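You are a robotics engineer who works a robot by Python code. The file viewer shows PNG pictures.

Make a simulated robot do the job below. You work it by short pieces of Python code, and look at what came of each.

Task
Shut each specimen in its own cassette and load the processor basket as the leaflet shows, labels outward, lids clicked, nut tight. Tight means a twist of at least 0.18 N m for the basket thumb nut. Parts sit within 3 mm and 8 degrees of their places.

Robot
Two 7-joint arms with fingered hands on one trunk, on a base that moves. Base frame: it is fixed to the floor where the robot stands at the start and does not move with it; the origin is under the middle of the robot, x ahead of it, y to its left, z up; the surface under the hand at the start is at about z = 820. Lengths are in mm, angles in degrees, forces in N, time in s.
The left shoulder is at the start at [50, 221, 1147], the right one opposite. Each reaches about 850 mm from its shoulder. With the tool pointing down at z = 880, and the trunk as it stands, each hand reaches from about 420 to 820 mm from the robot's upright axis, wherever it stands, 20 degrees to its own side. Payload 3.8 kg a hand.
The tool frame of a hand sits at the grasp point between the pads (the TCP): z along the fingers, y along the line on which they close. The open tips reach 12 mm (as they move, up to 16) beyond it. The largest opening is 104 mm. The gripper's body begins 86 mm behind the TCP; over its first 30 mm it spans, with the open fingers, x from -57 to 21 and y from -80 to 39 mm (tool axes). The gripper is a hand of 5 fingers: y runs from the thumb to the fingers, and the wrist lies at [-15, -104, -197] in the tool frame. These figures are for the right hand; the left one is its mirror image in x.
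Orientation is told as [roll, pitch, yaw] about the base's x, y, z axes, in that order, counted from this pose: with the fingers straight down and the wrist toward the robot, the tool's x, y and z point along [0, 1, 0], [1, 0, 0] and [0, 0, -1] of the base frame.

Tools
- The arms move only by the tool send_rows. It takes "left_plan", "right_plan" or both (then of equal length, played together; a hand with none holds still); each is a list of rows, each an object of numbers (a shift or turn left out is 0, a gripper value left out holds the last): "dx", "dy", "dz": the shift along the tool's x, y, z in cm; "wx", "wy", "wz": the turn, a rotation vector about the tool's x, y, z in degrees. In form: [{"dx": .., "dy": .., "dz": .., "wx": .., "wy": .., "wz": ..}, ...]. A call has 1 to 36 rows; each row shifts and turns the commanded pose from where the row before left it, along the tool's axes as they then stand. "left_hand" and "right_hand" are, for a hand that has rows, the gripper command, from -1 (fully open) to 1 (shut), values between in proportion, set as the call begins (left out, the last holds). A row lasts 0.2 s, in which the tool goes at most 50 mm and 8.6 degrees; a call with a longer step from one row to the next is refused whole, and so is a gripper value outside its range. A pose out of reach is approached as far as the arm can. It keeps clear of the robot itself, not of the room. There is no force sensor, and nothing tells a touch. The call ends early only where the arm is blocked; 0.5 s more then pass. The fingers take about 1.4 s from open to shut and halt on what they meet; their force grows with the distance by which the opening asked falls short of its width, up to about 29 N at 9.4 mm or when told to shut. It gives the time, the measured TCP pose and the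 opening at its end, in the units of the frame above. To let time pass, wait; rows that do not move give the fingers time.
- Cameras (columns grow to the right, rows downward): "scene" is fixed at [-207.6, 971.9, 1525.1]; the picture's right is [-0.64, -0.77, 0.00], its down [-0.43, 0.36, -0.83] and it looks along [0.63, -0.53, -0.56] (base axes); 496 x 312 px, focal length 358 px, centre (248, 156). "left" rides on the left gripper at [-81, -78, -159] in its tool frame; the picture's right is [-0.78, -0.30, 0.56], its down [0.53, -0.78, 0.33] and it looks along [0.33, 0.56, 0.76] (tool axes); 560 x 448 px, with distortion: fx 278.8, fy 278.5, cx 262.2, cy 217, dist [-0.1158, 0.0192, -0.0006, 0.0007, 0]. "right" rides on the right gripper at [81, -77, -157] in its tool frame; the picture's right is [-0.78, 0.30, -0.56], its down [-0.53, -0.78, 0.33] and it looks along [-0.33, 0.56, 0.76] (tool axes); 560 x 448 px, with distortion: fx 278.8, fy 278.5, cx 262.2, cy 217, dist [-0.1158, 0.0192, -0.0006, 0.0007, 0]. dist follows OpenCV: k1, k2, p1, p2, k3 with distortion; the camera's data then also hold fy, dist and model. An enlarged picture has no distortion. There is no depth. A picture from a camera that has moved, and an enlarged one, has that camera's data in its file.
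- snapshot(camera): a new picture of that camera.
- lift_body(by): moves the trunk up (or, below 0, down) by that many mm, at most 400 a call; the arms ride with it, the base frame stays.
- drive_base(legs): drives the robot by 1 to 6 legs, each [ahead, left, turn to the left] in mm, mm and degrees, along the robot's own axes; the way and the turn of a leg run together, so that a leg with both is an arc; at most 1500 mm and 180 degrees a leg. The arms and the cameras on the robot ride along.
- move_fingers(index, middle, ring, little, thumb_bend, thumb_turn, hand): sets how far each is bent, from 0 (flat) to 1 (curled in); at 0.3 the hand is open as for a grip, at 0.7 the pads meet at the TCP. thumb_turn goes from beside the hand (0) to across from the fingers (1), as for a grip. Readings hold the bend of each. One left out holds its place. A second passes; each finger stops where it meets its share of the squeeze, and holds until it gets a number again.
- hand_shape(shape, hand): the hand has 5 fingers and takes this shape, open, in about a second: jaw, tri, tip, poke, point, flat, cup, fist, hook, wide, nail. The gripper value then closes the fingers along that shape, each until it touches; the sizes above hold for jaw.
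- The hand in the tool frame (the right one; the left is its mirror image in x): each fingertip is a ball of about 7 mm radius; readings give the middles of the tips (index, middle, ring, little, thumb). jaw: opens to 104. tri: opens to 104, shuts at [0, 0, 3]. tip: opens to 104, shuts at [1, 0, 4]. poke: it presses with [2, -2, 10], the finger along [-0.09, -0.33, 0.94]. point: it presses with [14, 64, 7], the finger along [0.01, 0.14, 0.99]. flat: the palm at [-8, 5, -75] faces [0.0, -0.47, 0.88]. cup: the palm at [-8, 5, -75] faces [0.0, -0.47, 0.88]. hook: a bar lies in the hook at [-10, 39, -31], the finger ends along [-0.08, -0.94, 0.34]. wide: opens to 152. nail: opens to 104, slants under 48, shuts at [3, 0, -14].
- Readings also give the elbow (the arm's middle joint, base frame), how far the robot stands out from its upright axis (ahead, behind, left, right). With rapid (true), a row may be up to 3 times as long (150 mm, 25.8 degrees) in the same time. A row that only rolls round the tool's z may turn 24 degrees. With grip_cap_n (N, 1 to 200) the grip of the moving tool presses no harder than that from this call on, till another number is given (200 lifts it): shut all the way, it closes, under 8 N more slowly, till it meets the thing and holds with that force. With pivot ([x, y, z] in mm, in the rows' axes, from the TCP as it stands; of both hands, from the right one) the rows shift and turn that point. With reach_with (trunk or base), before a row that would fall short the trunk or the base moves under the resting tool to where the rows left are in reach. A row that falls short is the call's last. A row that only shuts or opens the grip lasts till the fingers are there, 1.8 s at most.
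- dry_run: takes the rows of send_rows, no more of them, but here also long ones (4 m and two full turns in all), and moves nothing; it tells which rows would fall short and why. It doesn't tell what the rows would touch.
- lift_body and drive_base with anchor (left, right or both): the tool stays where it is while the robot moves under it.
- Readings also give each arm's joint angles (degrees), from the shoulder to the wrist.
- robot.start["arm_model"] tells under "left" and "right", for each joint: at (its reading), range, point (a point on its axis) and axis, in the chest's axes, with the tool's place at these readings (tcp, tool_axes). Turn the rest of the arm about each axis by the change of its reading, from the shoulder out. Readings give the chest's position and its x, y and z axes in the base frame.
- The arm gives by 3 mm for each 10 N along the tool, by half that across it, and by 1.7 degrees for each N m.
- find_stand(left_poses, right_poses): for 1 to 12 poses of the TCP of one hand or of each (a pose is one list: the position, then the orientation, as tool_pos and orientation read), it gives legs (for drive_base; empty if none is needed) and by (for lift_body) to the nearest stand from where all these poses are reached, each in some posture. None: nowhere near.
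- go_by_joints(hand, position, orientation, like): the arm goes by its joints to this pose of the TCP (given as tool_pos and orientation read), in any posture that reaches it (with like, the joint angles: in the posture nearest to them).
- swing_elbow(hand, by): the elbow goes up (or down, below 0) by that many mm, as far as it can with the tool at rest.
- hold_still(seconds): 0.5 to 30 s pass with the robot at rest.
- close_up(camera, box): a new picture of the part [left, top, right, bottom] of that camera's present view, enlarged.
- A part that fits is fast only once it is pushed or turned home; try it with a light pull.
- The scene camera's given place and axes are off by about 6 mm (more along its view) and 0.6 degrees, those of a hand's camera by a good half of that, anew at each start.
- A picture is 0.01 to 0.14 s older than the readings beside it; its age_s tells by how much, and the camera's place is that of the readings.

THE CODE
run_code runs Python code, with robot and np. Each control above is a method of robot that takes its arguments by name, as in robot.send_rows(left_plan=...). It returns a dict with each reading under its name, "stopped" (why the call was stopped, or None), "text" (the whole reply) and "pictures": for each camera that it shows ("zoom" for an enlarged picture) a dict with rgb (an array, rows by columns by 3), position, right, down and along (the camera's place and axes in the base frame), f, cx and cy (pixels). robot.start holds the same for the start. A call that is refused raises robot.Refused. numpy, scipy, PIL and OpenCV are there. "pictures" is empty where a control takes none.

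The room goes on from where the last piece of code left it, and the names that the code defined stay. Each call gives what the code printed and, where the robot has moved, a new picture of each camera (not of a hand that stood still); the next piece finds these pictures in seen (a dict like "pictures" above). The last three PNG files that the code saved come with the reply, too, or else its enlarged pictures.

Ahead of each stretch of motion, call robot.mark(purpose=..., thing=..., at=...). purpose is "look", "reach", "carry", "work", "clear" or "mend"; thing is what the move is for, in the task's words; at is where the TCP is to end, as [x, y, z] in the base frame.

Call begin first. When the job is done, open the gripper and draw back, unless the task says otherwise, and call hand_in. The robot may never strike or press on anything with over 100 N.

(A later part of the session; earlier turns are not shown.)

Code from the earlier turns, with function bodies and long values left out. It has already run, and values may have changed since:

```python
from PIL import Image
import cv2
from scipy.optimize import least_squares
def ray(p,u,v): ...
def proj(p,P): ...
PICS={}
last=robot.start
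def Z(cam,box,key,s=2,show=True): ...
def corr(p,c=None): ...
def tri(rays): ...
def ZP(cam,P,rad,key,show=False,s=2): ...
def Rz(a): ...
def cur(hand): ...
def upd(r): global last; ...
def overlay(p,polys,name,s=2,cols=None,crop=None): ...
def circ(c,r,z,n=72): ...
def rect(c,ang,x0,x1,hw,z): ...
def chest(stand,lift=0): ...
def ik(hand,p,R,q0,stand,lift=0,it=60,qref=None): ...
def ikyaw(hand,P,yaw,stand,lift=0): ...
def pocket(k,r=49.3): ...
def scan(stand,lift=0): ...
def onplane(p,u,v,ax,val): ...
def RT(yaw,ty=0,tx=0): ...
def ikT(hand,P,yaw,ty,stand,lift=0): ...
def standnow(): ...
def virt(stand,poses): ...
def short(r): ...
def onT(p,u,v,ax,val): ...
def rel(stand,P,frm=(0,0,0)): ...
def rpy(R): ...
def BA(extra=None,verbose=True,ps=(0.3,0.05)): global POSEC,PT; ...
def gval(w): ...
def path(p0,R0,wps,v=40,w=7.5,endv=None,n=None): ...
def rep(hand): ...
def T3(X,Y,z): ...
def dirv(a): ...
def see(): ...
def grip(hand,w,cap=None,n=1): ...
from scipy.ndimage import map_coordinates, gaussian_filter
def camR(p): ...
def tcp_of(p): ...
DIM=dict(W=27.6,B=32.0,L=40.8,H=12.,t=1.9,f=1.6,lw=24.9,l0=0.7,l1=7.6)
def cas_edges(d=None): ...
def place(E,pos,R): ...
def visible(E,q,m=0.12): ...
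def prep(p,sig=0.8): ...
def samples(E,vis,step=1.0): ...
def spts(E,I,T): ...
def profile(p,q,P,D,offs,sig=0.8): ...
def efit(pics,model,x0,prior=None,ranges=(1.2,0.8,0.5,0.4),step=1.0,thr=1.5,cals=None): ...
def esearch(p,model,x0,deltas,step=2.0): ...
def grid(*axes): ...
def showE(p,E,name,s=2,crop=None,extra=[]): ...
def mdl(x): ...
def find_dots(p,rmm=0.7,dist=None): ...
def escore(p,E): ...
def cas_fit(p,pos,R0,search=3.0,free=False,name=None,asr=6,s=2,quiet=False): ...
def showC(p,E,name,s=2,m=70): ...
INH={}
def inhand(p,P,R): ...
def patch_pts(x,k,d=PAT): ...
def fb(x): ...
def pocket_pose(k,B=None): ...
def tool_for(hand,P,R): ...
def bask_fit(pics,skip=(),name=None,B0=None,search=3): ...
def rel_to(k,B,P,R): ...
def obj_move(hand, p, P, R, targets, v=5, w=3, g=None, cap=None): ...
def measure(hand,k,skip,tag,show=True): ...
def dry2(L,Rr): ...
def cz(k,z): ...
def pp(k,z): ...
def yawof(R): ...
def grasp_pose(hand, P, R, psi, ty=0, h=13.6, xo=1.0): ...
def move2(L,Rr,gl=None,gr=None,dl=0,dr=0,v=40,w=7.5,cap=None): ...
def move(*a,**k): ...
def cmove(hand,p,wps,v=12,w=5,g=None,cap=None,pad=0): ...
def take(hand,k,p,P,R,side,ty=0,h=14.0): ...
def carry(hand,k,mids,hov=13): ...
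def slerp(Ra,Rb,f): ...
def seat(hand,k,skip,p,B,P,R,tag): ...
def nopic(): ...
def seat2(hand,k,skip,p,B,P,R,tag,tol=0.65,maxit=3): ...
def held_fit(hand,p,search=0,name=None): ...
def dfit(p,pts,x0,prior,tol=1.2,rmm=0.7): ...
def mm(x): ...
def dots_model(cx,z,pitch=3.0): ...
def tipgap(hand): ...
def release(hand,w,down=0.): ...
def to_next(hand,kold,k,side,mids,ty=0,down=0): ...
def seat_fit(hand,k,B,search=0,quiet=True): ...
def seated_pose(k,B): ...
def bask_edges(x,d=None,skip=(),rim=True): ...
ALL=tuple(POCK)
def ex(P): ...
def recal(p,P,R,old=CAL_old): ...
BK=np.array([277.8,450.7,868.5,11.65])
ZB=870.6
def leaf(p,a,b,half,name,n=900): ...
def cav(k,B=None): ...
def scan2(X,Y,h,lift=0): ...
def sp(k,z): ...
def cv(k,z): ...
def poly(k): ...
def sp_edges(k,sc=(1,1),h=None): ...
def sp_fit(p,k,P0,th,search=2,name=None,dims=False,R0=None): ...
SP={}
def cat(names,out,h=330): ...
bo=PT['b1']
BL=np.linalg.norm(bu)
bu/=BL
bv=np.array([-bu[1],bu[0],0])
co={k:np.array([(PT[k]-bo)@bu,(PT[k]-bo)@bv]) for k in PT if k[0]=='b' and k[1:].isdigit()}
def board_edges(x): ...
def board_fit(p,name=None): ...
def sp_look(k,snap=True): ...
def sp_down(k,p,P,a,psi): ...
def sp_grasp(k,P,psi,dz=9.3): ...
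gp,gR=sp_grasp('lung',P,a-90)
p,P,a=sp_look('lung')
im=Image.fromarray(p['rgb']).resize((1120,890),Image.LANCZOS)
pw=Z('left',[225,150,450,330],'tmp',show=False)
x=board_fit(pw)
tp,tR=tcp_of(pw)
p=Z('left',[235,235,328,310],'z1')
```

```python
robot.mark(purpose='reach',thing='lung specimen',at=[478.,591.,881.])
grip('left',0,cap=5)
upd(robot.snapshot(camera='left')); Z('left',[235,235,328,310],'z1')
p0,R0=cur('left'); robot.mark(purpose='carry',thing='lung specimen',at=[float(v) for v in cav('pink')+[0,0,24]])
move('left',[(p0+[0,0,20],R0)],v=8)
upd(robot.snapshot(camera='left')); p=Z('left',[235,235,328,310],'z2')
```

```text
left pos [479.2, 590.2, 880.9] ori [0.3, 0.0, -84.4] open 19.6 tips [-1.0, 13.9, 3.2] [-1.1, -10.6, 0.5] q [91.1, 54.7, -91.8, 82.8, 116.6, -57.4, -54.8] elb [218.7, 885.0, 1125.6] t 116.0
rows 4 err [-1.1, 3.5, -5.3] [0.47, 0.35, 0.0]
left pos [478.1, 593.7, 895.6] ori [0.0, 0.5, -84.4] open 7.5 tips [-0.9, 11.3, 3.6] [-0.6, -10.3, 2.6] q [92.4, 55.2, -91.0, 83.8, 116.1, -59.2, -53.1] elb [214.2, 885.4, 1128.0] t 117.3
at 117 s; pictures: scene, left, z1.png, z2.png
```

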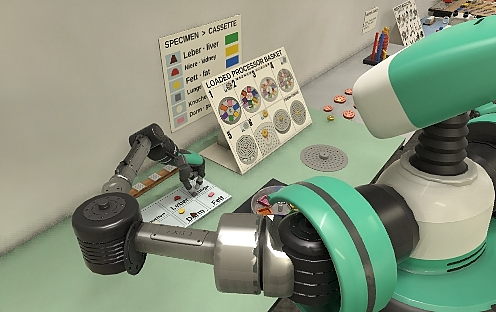

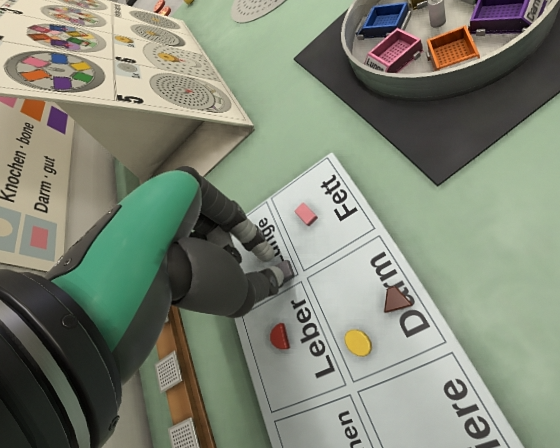

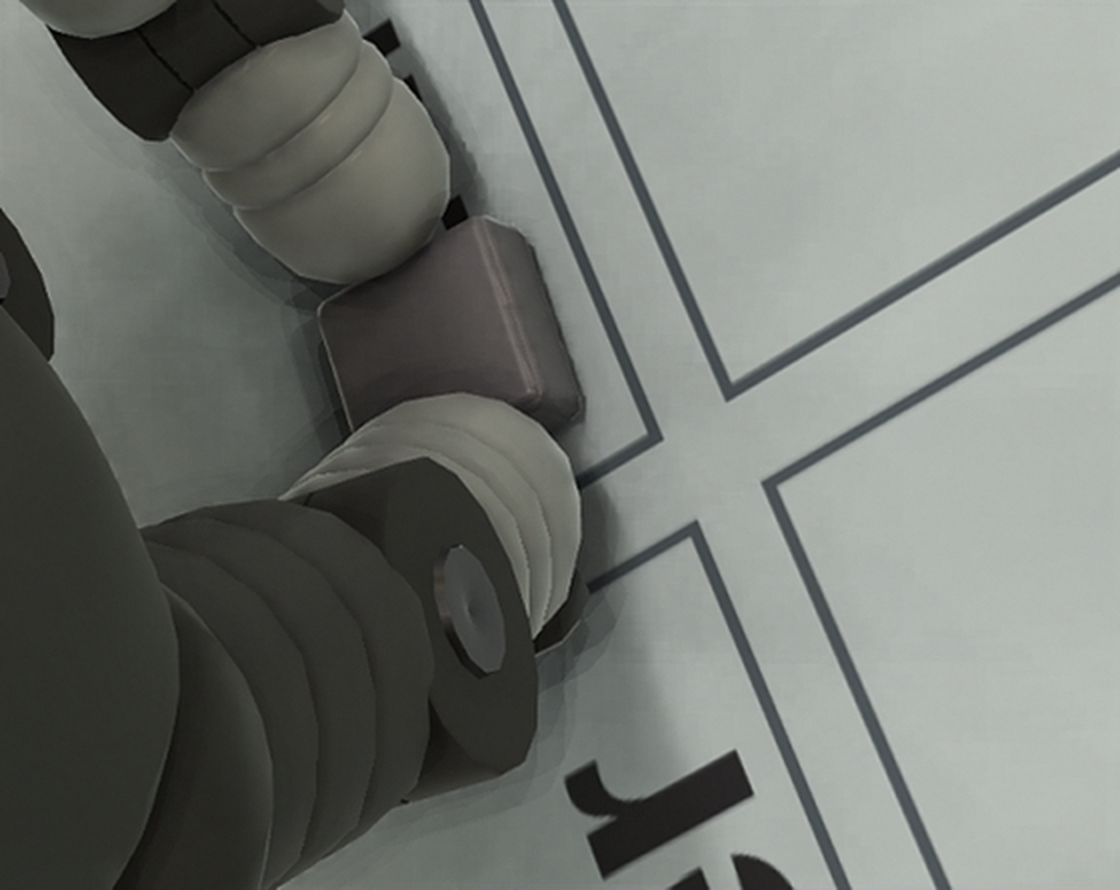

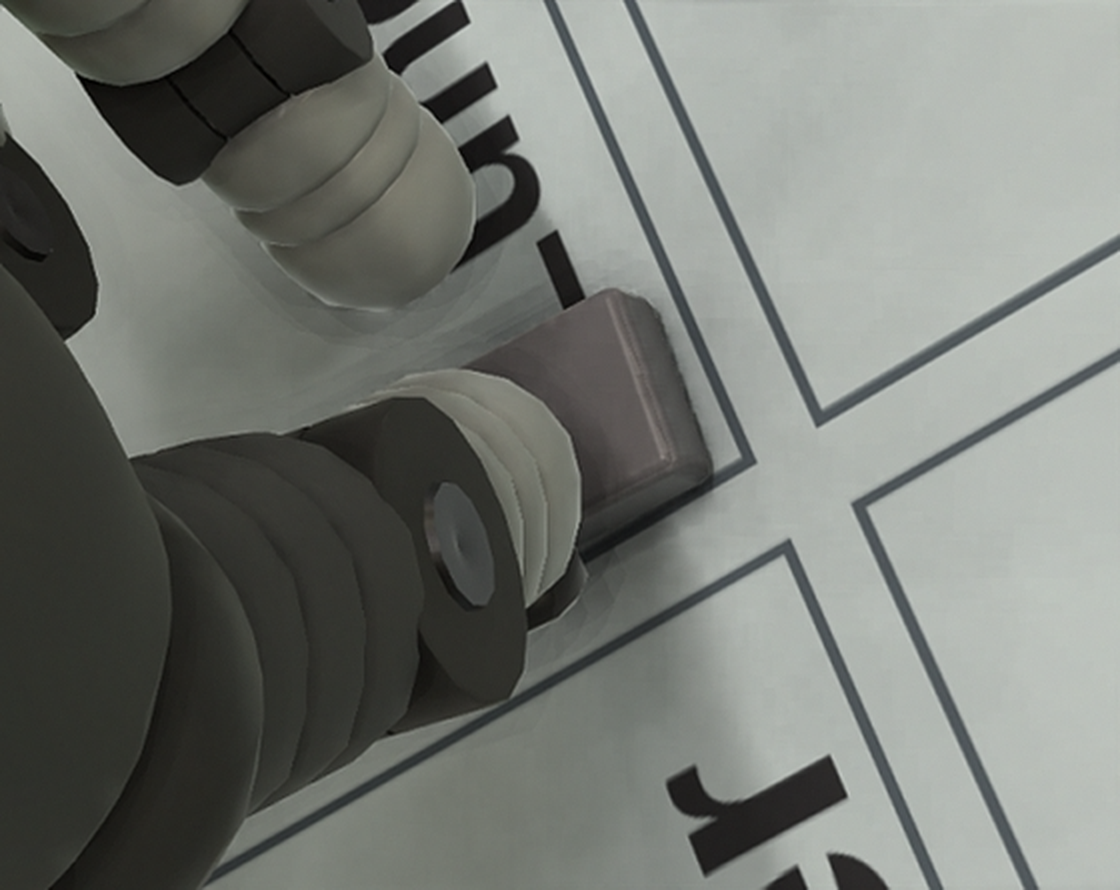

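```python
robot.mark(purpose='mend',thing='lung specimen',at=[478.,591.,880.])
r=upd(robot.hand_shape(shape='nail',hand='left')); rep('left')
grip('left',24,cap=5); print(last['left_fingertips'],last['left_bend'])
see(); Z('left',[215,215,340,315],'z1'); Z('scene',[150,135,233,187],'z2')
```

```text
left pos [478.2, 593.5, 895.4] ori [0.0, 0.5, -84.4] open 95.2 tips [-0.2, 53.8, 3.8] [-0.2, -56.8, 1.9] q [92.4, 55.2, -91.1, 83.7, 116.1, -59.2, -53.2] elb [214.2, 885.4, 1128.0] t 118.3
left pos [478.3, 593.5, 896.0] ori [0.0, 0.5, -84.4] open 23.6 tips [-3.2, 17.6, -13.7] [-2.5, -20.3, -15.3] q [92.4, 55.2, -91.0, 83.7, 116.1, -59.3, -53.1] elb [217.0, 887.6, 1132.3] t 120.4
[[-3.2, 17.6, -13.7], [9.2, -4.8, -47.8], [24.8, -7.2, -56.7], [35.9, -8.3, -62.1], [-2.5, -20.3, -15.3]] [0.72, 0.93, 0.95, 0.96, 0.5, 1.0]
at 120 s; pictures: scene, left, z1.png, z2.png
```

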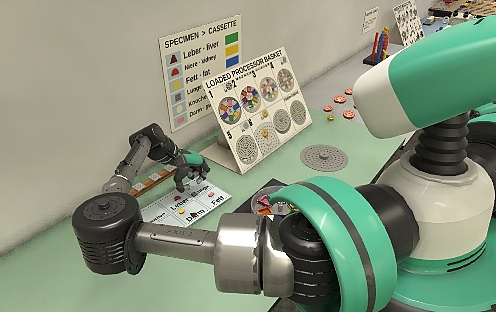

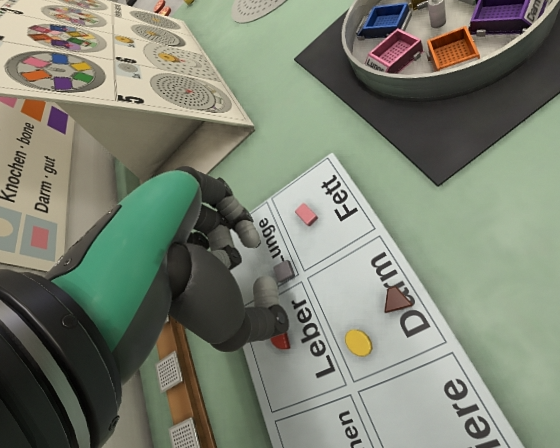

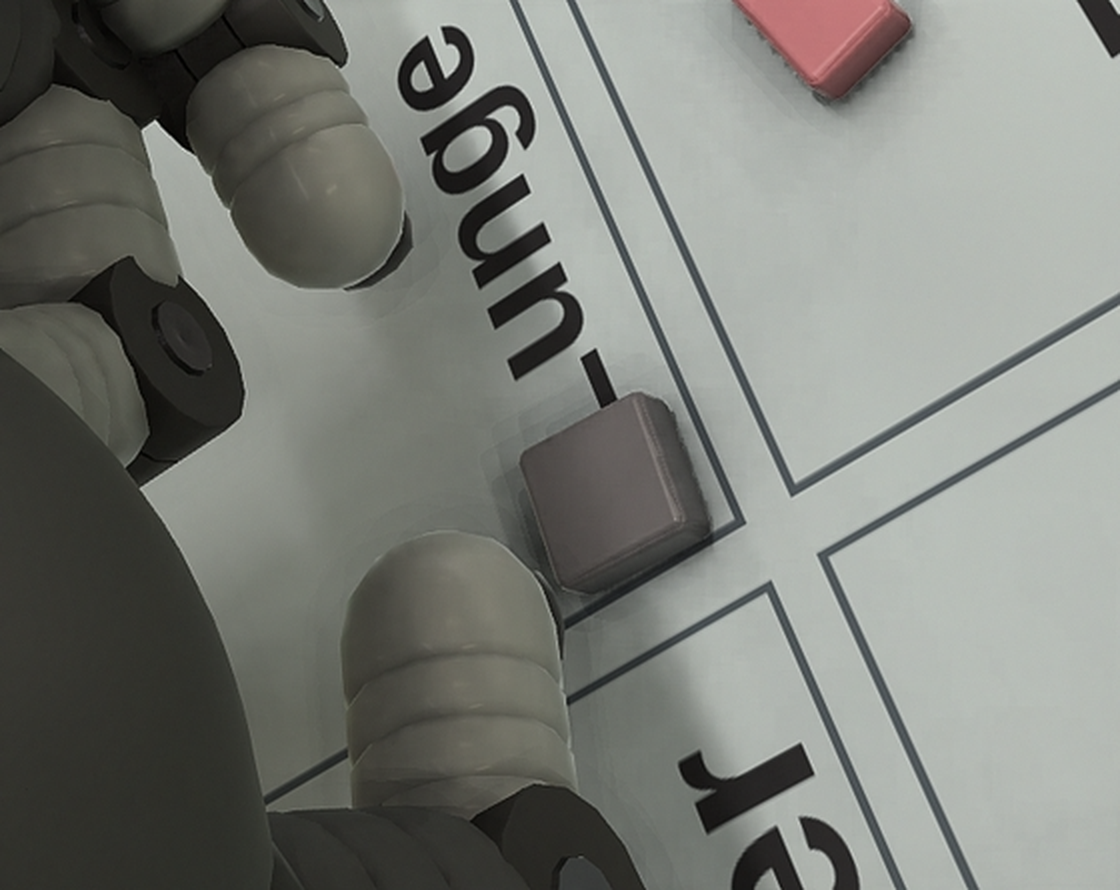

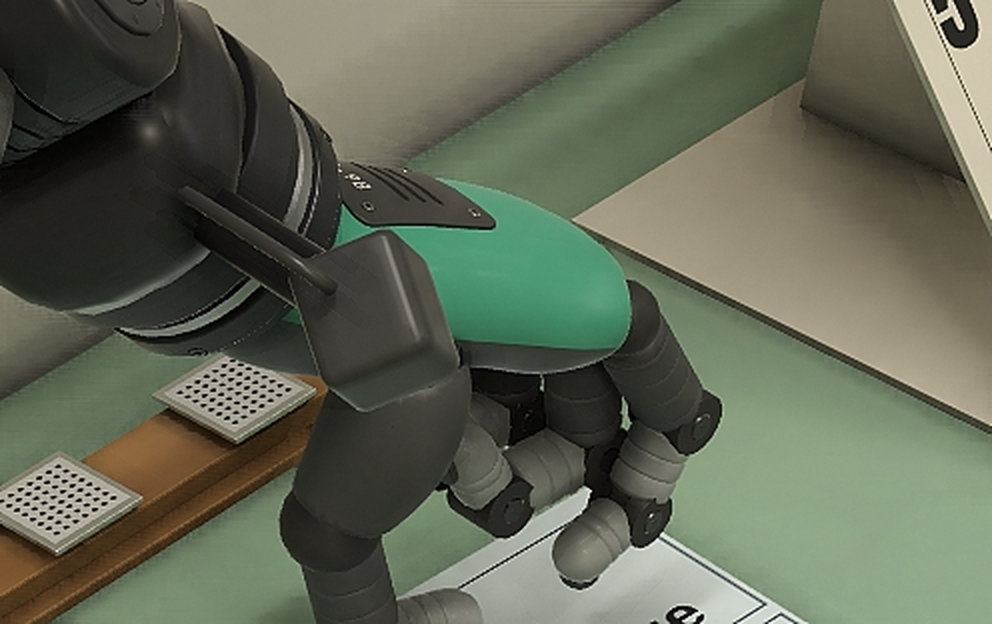

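```python
p=PICS['z1']; ps=PICS['z2']; PICS['nail1']=p; PICS['nail1s']=ps; tp,tR=tcp_of(p)
for t in(last['left_fingertips'][0],last['left_fingertips'][4]):
    P_=tp+tR@np.array(t); print(proj(corr(p),P_)*2,proj(corr(ps),P_)*2)
for nm,a_,b_ in[('index ball',(318,205),(579,553)),('index nail',(383,265),(580,585))]:
    P_=tri([ray(corr(p),a_[0]/2,a_[1]/2),ray(corr(ps),b_[0]/2,b_[1]/2)]); print(nm,tR.T@(P_-tp),proj(corr(p),P_)*2,proj(corr(ps),P_)*2)
pw=Z('left',[225,150,450,330],'tmp',show=False); x=board_fit(pw,name='o1.png'); print('height',tp[2]-ZB-x[2],tp)
Z('scene',[160,155,243,207],'z2')
```

```text
[[340.2 216.5]] [[579.2 563.2]]
[[468.3 652.9]] [[447.  631.1]]
index ball [ -3.1  17.9 -16.4] [[318.  205.1]] [[579. 553.]]
index nail [-1.3 17.6 -5.6] [[380.  253.6]] [[576.5 587.4]]
board [-0.92, 1.03, -0.73] (737, 0.4206241519674355)
height 24.755005011669443 [478.  591.6 894.6]
at 120 s; pictures: o1.png, z2.png
```

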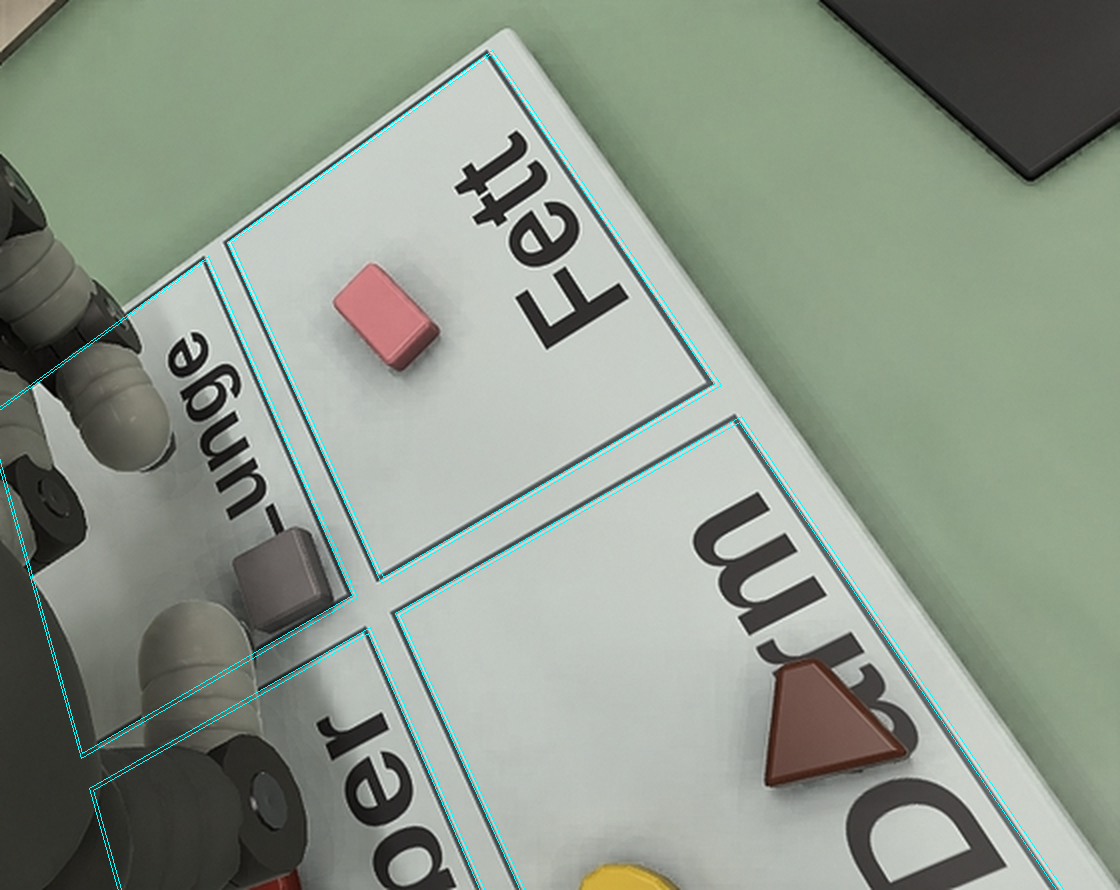

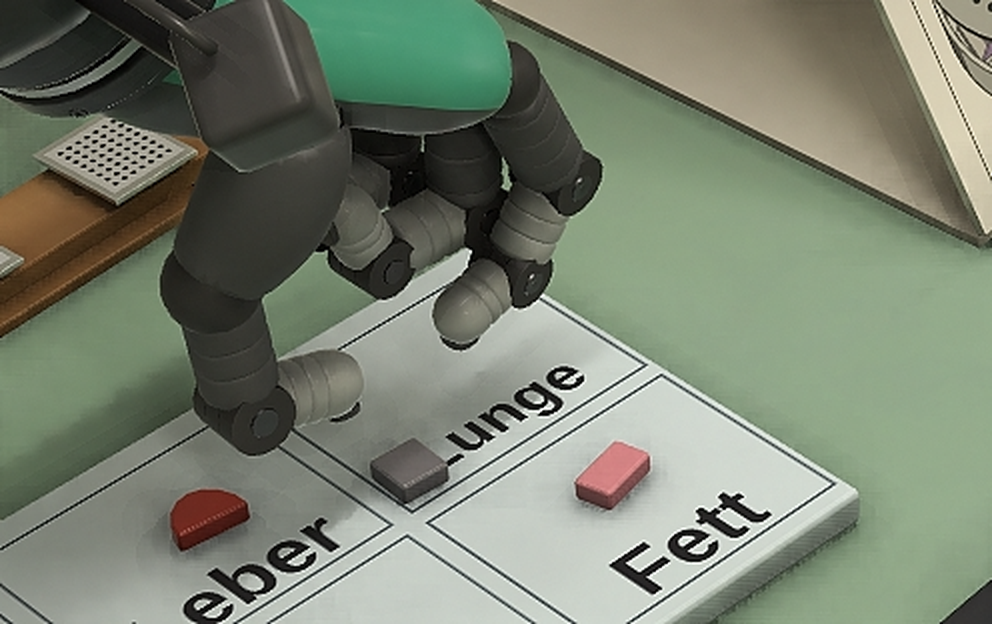

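```python
def board_lines(x):
    E=[]; up=np.array([[0,0,1.]]); o=np.array([bo[0],bo[1],ZB]); cw=(BL+6.05)/3; rh=(co['b4'][1]+5.4)/2; c=o+bu*BL/2+bv*62
    f=lambda a,b:c+x[:3]+Rz(x[3])@(o+bu*a+bv*b-c)
    for i in range(3):
        for j in range(2):
            a0,a1,b0,b1=i*cw,(i+1)*cw-6.05,j*rh,(j+1)*rh-5.4
            E+=[(f(a0,b0),f(a1,b0),up),(f(a1,b0),f(a1,b1),up),(f(a1,b1),f(a0,b1),up),(f(a0,b1),f(a0,b0),up)]
    return E
def board_fit(p,name=None):
    q=corr(p); x=np.zeros(4); g=np.log(p['rgb'].astype(np.float32).sum(2)+30); g=gaussian_filter(g,0.7); H,W=g.shape
    def prof(x,offs_mm):
        E=board_lines(x); I,T=samples(E,range(len(E)),2.); P,D=spts(E,I,T); uv=proj(q,P); t=proj(q,P+D*.01)-uv; t/=np.linalg.norm(t,axis=1)[:,None]; n=np.stack([-t[:,1],t[:,0]],1)
        s=q['f']/((P-q['position'])@q['along']); out=[]
        for d in(-.9,0,.9):
            xy=uv[:,None]+n[:,None]*((offs_mm+d)[None]*s[:,None])[...,None]-.5
            out.append(cv2.remap(g,xy[...,0].astype(np.float32),xy[...,1].astype(np.float32),cv2.INTER_LINEAR,borderMode=cv2.BORDER_REPLICATE))
        ok=(uv[:,0]>5)&(uv[:,0]<W-5)&(uv[:,1]>5)&(uv[:,1]<H-5)
        return I,T,uv,n,s,np.minimum(out[0],out[2])-out[1],(out[0]+out[2])/2-out[1],ok
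    for rg in(2.8,1.5,.6,.4):
        offs=np.arange(-rg,rg+.01,.04); I,T,uv,n,s,rd,rs,ok=prof(x,offs); j=(rs*(rd>0.1)).argmax(1); ok&=rd[np.arange(len(j)),j]>0.2
        tgt=(uv+n*(offs[j]*s)[:,None])[ok]; I,T,n=I[ok],T[ok],n[ok]
        r=least_squares(lambda x:np.concatenate([((proj(q,spts(board_lines(x),I,T)[0])-tgt)*n).sum(1)/(rg*1.0),x/np.array([4,4,4,.5])]),x,loss='cauchy'); x=r.x
    print('board',np.round(x,2).tolist(),len(I),round(float(np.mean(np.abs(r.fun)<1)),2))
    if name: showE(p,board_lines(x),name)
    return x[:3]
for k in('L23s','L2board','bw_lung','tmp'):
    x=board_fit(PICS[k],name='o1.png' if k=='tmp' else None); print(k,'tcp height',tcp_of(PICS[k])[0][2]-ZB-x[2])
```

```text
board [-0.65, 0.32, -0.38, -0.04] 380 0.97
L23s tcp height 93.58516096903665
board [1.23, 0.8, 0.01, 0.04] 708 0.88
L2board tcp height 229.3081760865116
board [-0.67, 0.19, 0.17, -0.06] 289 0.96
bw_lung tcp height 11.720869352751622
board [-0.25, 0.48, -0.75, 0.09] 302 0.97
tmp tcp height 24.77465229252865
at 120 s; pictures: o1.png
```

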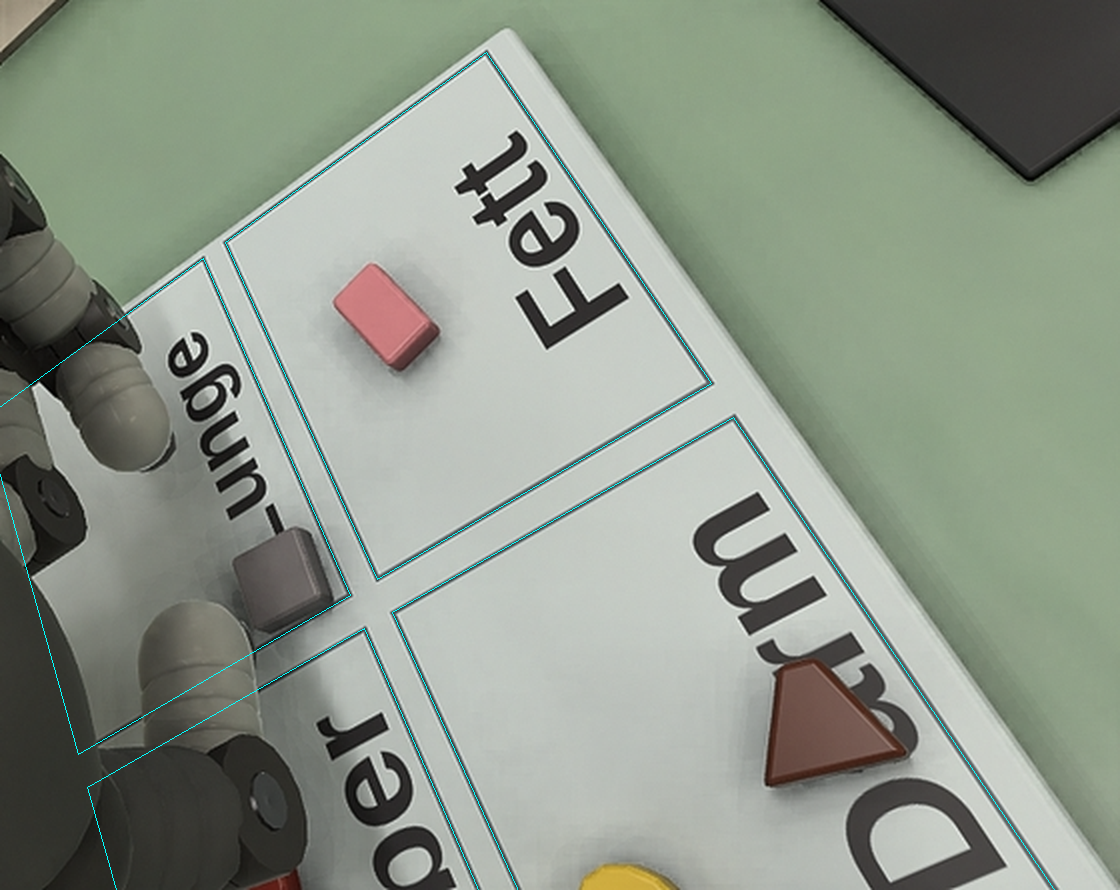

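```python
NAIL=np.array([-2.9,-0.5,-7.8])
def sp_grasp(k,P,psi,h=0.): Rt=RT(psi); return np.array(P)+[0,0,h]-Rt@NAIL,Rt
NB=[215,215,325,303]
def sp_look(k,snap=True,search=0):
    if snap: upd(robot.snapshot(camera='left'))
    pw=Z('left',[225,140,460,330],'bw_'+k,show=False); x=board_fit(pw)
    p=Z('left',NB,'pre_'+k,show=False); P,a,_=sp_fit(p,k,SP[k][0]+x,SP[k][1],search=search,name='o1.png'); tp,tR=tcp_of(p)
    print('pred',SP[k][0]+x,'specimen in tool',np.round(tR.T@(P-tp),2).tolist()); SP[k]=(P-x,a); return p,P,a
p,P,a=sp_look('lung',False,search=1.6)
gp,gR=sp_grasp('lung',P,a-90,4)
cmove('left',p,[(gp+[0,0,8],gR),(gp,gR,6)],v=10)
p,P,a=sp_look('lung'); Z('scene',[160,155,243,207],'z2')
Image.fromarray(p['rgb']).resize((1120,890),Image.LANCZOS).save('o2.png')
```

```text
board [-0.26, 0.44, -0.8, 0.1] 302 0.99
lung [476.49, 590.98, 869.8] [3.551, 1.011, 1.0] (109, 0.8165137614678899)
pred [477.3 591.7 869.8] specimen in tool [-1.47, 0.56, 24.82]
rows 5
left pos [479.5, 590.3, 866.6] ori [0.3, 0.1, -86.4] open 25.1 tips [-2.8, 19.4, -13.7] [-2.5, -20.3, -15.3] q [88.6, 53.7, -90.5, 81.1, 116.6, -57.9, -58.0] elb [216.3, 879.2, 1114.5] t 121.9
board [0.11, -1.1, -0.31, 0.08] 291 0.94
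lung [476.77, 589.44, 870.29] [3.979, 1.0, 1.0] (105, 0.5619047619047619)
pred [476.9 589.4 870.3] specimen in tool [-2.97, -0.88, -5.23]
at 122 s; pictures: scene, left, o1.png, z2.png, o2.png
```

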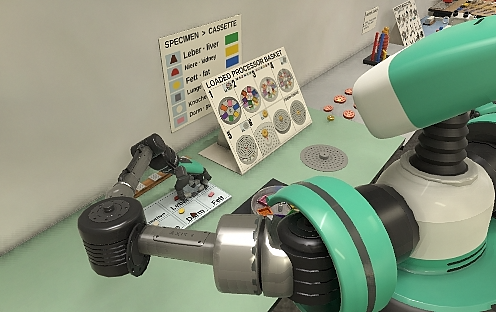

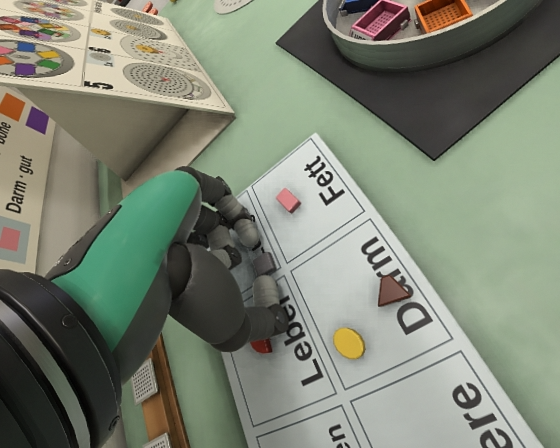

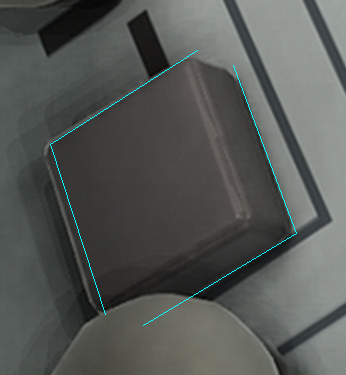

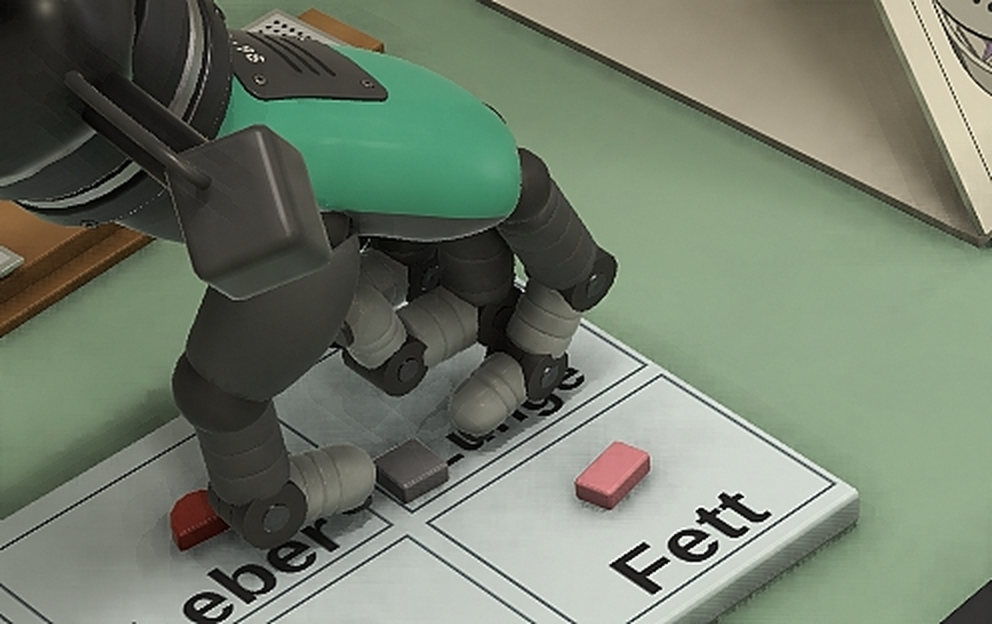

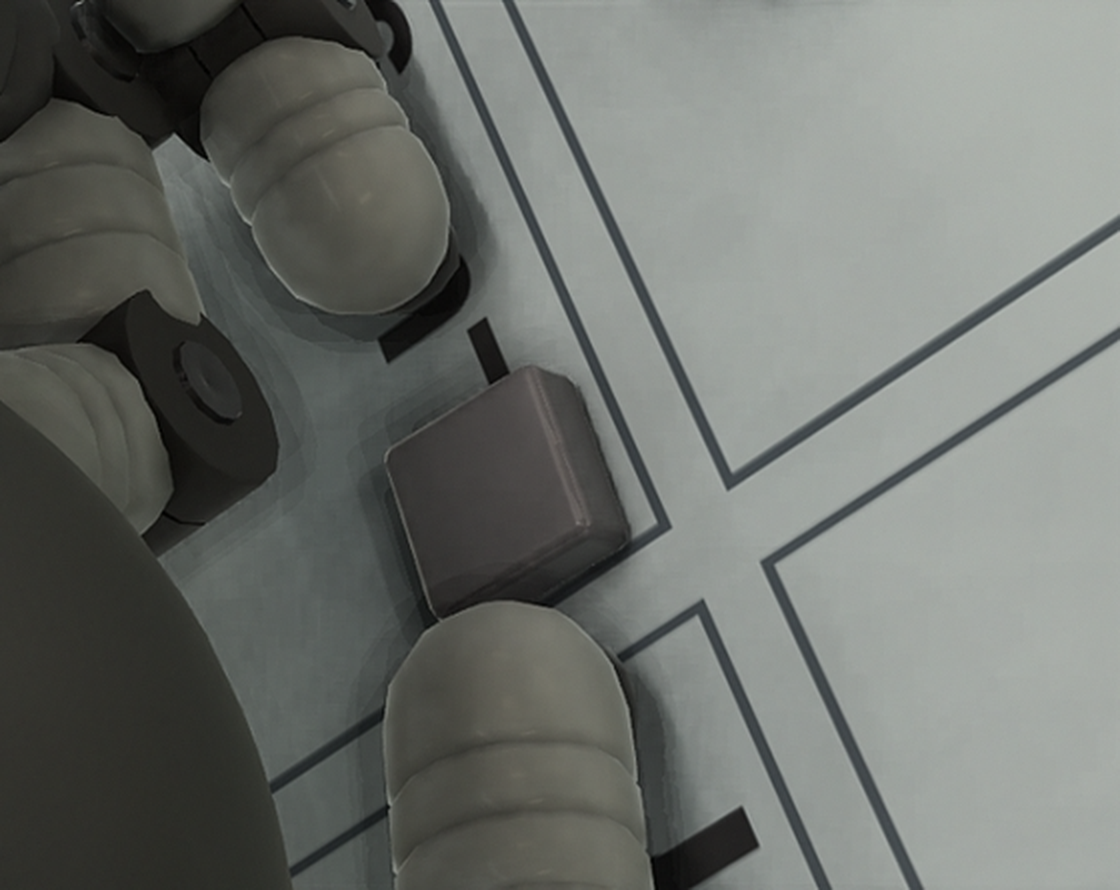

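```python
gp,gR=sp_grasp('lung',P,a-90,-0.5)
robot.mark(purpose='reach',thing='lung specimen',at=[float(v) for v in gp])
cmove('left',p,[(gp,gR)],v=2.2)
upd(robot.snapshot(camera='left')); x=board_fit(Z('left',[225,140,460,330],'tmp',show=False)); print('height',tcp_of(PICS['tmp'])[0][2]-ZB-x[2])
grip('left',0,cap=5)
p,P,a=sp_look('lung'); Z('scene',[160,155,243,207],'z2')
Image.fromarray(p['rgb']).resize((1120,890),Image.LANCZOS).save('o2.png')
```

```text
rows 2
left pos [479.2, 591.1, 863.6] ori [-0.4, 0.1, -86.4] open 25.1 tips [-2.8, 19.4, -13.7] [-2.5, -20.3, -15.3] q [88.2, 53.4, -90.3, 80.4, 117.0, -58.3, -58.4] elb [220.2, 878.1, 1115.2] t 122.6
board [-0.65, 0.33, -0.38, 0.01] 295 0.96
height -8.196628168068951
left pos [478.9, 592.8, 864.3] ori [-0.4, 0.1, -86.4] open 9.4 tips [-2.6, 11.5, -13.6] [-2.4, -14.1, -15.1] q [88.2, 53.4, -90.3, 80.4, 117.1, -58.4, -58.4] elb [220.2, 878.1, 1115.2] t 124.1
board [-0.41, -0.11, 0.7, 0.01] 287 0.95
lung [475.92, 590.7, 871.3] [3.318, 1.0, 1.0] (82, 0.5487804878048781)
pred [476.2 590.4 871.3] specimen in tool [-2.66, 0.06, -7.74]
at 124 s; pictures: scene, left, o1.png, z2.png, o2.png
```

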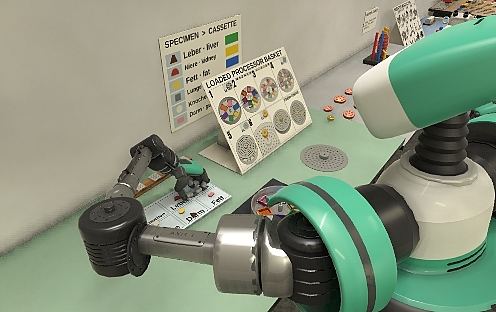

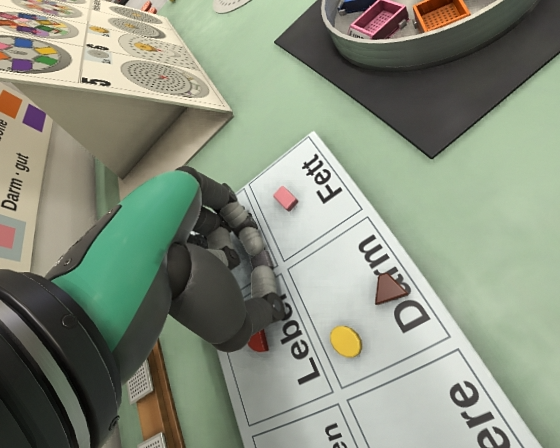

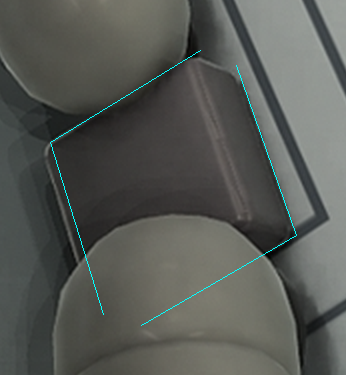

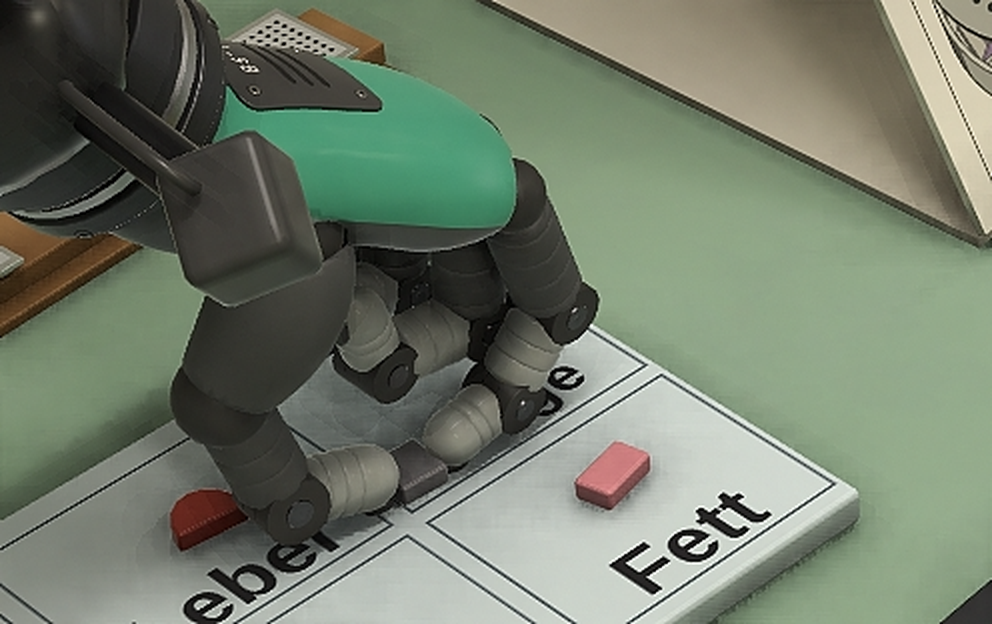

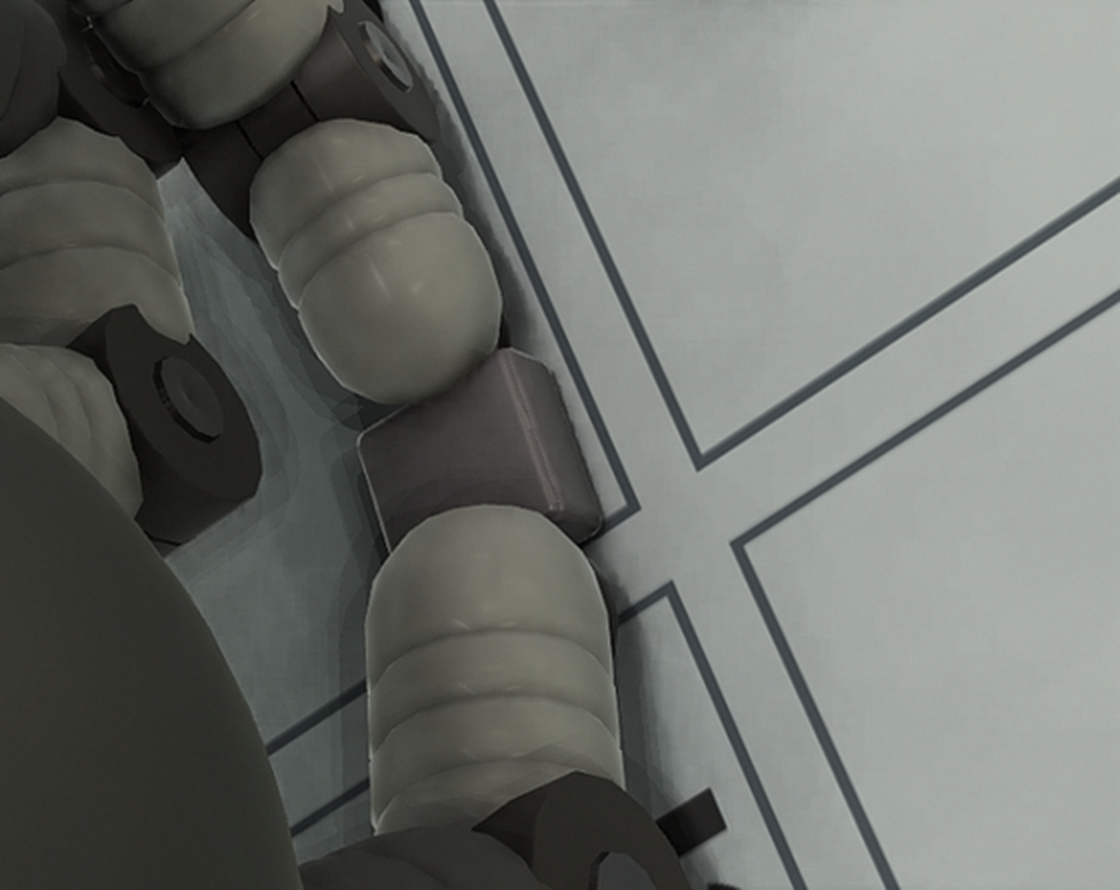

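```python
ps=PICS['z2']; pk=Z('left',[225,250,335,338],'z1'); tp,tR=tcp_of(p)
def tri2(pa,a_,pb_,b_,tp,tR,nm):
    P_=tri([ray(corr(pa),a_[0]/2,a_[1]/2),ray(corr(pb_),b_[0]/2,b_[1]/2)]); print(nm,tR.T@(P_-tp),proj(corr(pa),P_)[0]*2,proj(corr(pb_),P_)[0]*2)
tri2(p,(625,890),ps,(299,513),tp,tR,'thumb IP disc'); tri2(p,(488,620),ps,(366,478),tp,tR,'thumb ball'); tri2(p,(402,305),ps,(455,432),tp,tR,'index ball'); tri2(p,(387,55),ps,(524,410),tp,tR,'index DIP disc'); tri2(p,(190,397),ps,(395,376),tp,tR,'middle DIP disc')
INH['left']=inhand(p,P,Rz(a))
p0,R0=cur('left'); robot.mark(purpose='carry',thing='lung specimen',at=[float(v) for v in cav('pink')+[0,0,5]])
move('left',[(p0+[0,0,22],R0)],v=8)
upd(robot.snapshot(camera='left')); p=Z('left',NB,'z2')
```

```text
thumb IP disc [ -7.9 -33.6 -21.1] [623.4 905.8] [302.9 512.3]
thumb ball [ -2.  -11.6 -14.9] [488.8 627.3] [367.9 477.2]
index ball [ -3.8  12.2 -15.4] [400.8 302.4] [454.4 432.6]
index DIP disc [-10.1  28.4 -17. ] [391.   60.4] [525.1 408.3]
middle DIP disc [  1.3   1.7 -35.9] [193.7 405.2] [396.8 374.3]
rows 4 err [0.1, -2.2, -1.2] [0.0, 0.0, 0.0]
left pos [479.0, 590.6, 885.1] ori [-0.4, 0.1, -86.4] open 8.3 tips [-3.7, 11.2, -12.5] [-2.4, -14.1, -15.1] q [90.7, 53.8, -90.7, 81.2, 117.6, -59.9, -56.9] elb [219.2, 881.7, 1124.0] t 125.4
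at 125 s; pictures: scene, left, z1.png, z2.png
```

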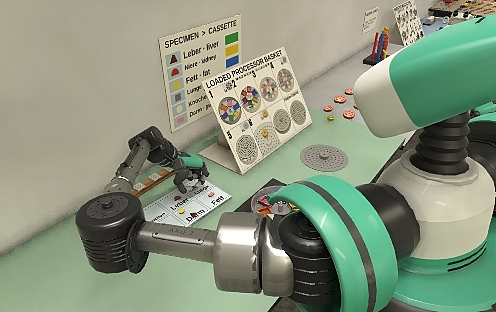

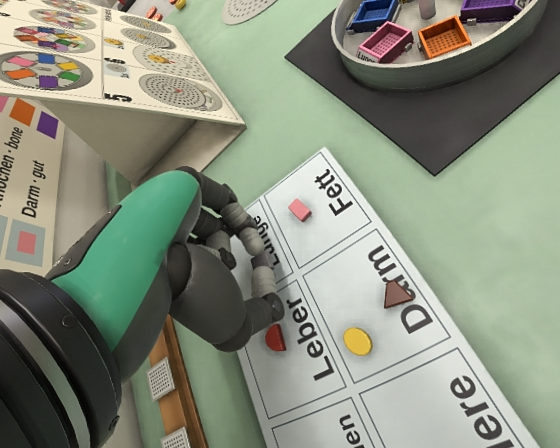

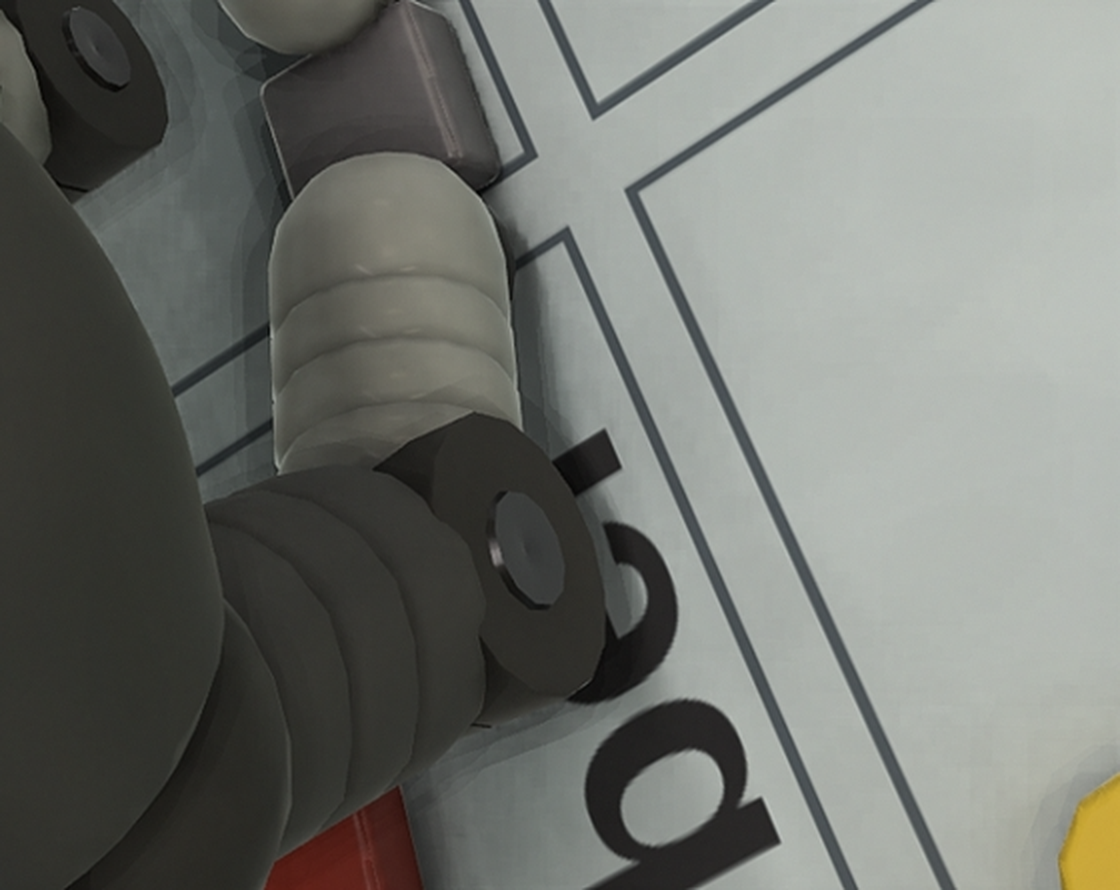

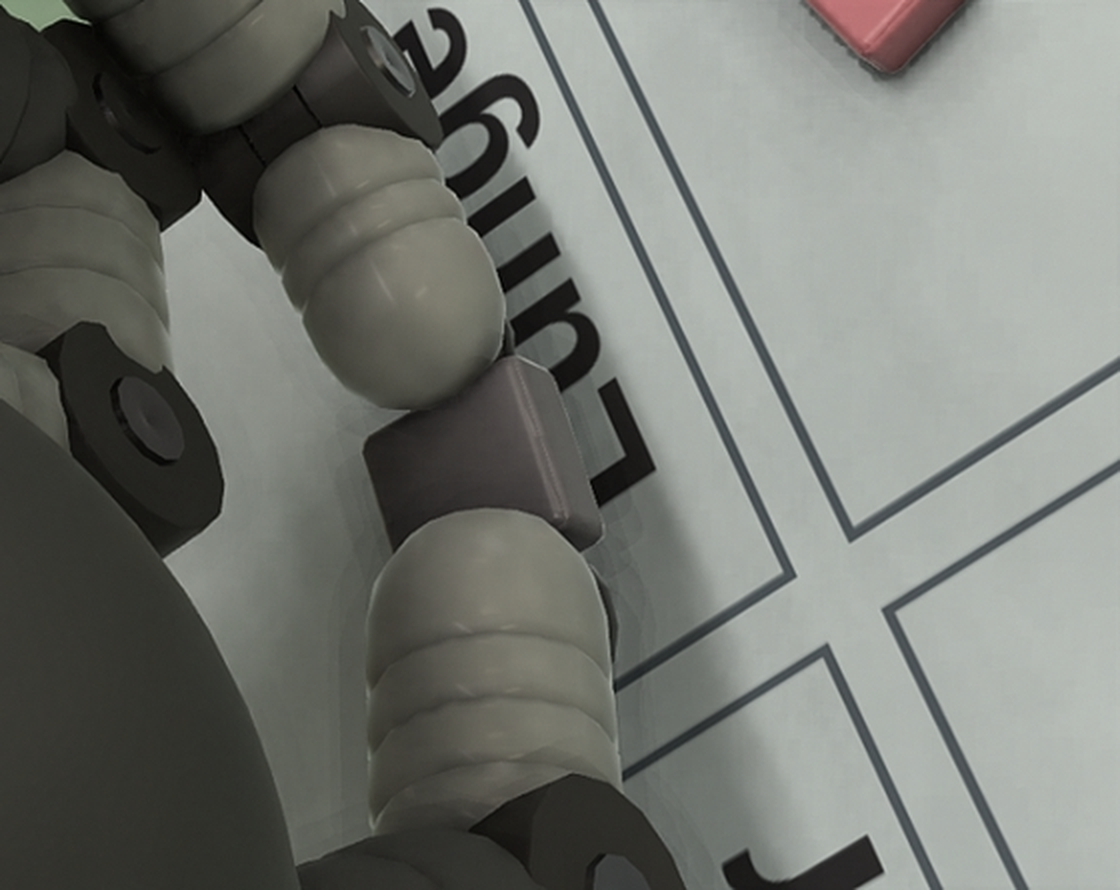

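```python
SPK={'lung':'pink','bone':'orange','gut':'purple','fat':'blue','liver':'green','kidney':'yellow'}
def sp_held(k,p,name=None,search=0):
    tp,tR=tcp_of(p); t,Ro=INH['left']; P0=tp+tR@t; R0=tR@Ro
    P,a,_=sp_fit(p,k,P0,0,search=search,name=name,R0=R0); R=Rz(a)@R0; INH['left']=inhand(p,P,R); print('in tool',np.round(INH['left'][0],2).tolist()); return P,R
def cav_pose(k,B):
    P,R=seated_pose(k,B); return P-R[:,0]*4.5+[0,0,DIM['H']],R
def sp_target(k,B,Rnow):
    P,R=cav_pose(SPK[k],B); sym={'lung':90,'gut':180,'fat':180,'bone':1}.get(k,360)
    if Rnow is not None:
        d=yawof(R.T@Rnow); R=R@Rz(np.round(d/sym)*sym)
    return P,R
def sp_carry(k,psi,mids,hov=9):
    t,Ro=INH['left']; P,R=sp_target(k,BK,RT(psi)@Ro); tR2=RT(psi) if k=='bone' else Rz(yawof(R@(RT(psi)@Ro).T))@RT(psi); tp2=P-tR2@t; p0,R0=cur('left')
    robot.mark(purpose='carry',thing=k+' specimen',at=[float(v) for v in tp2])
    move('left',mids(p0,R0,tp2,tR2)+[(tp2+[0,0,40],tR2),(tp2+[0,0,hov],tR2,18)])
def sp_meas(k,show=1):
    upd(robot.snapshot(camera='left')); pb=ZP('left',BK[:3]+[0,0,10],64,'sb_'+k); p=Z('left',NB,'sh_'+k,show=False)
    B=bask_fit([pb,p],skip=ALL,name='o1.png' if show>1 else None); P,R=sp_held(k,p,name='o2.png'); Pt,Rt=sp_target(k,B,R)
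    print('rel to cavity',np.round(Rt.T@(P-Pt),2).tolist(),round(yawof(Rt.T@R),1)); return p,B,P,R
P,R=sp_held('lung',p)
sp_carry('lung',-78.35,lambda p0,R0,p1,R1:[(p0+[-30,-25,28],R0)])
p,B,P,R=sp_meas('lung',2)
```

```text
lung [475.9, 590.26, 892.28] [0.593, 1.0, 1.0] (86, 0.5348837209302325)
in tool [-2.32, -0.53, -7.74]
rows 9 err [-1.11, 0.64, 0.22] [0.12, -0.08, -0.13]
left pos [322.5, 459.5, 881.7] ori [0.1, 0.1, -78.6] open 8.5 tips [-2.5, 10.1, -13.6] [-2.4, -14.1, -15.1] q [96.9, 52.7, -100.7, 118.8, 83.6, -43.2, 0.1] elb [225.3, 871.3, 1137.3] t 127.6
basket [277.02, 450.75, 867.42, 11.71] (2283, 0.7717915024091109)
lung [320.37, 460.1, 887.77] [-0.546, 1.0, 1.0] (81, 0.4074074074074074)
in tool [-2.21, -0.98, -7.74]
rel to cavity [0.16, 1.08, 8.63] -0.5
at 128 s; pictures: scene, left, o1.png, o2.png
```

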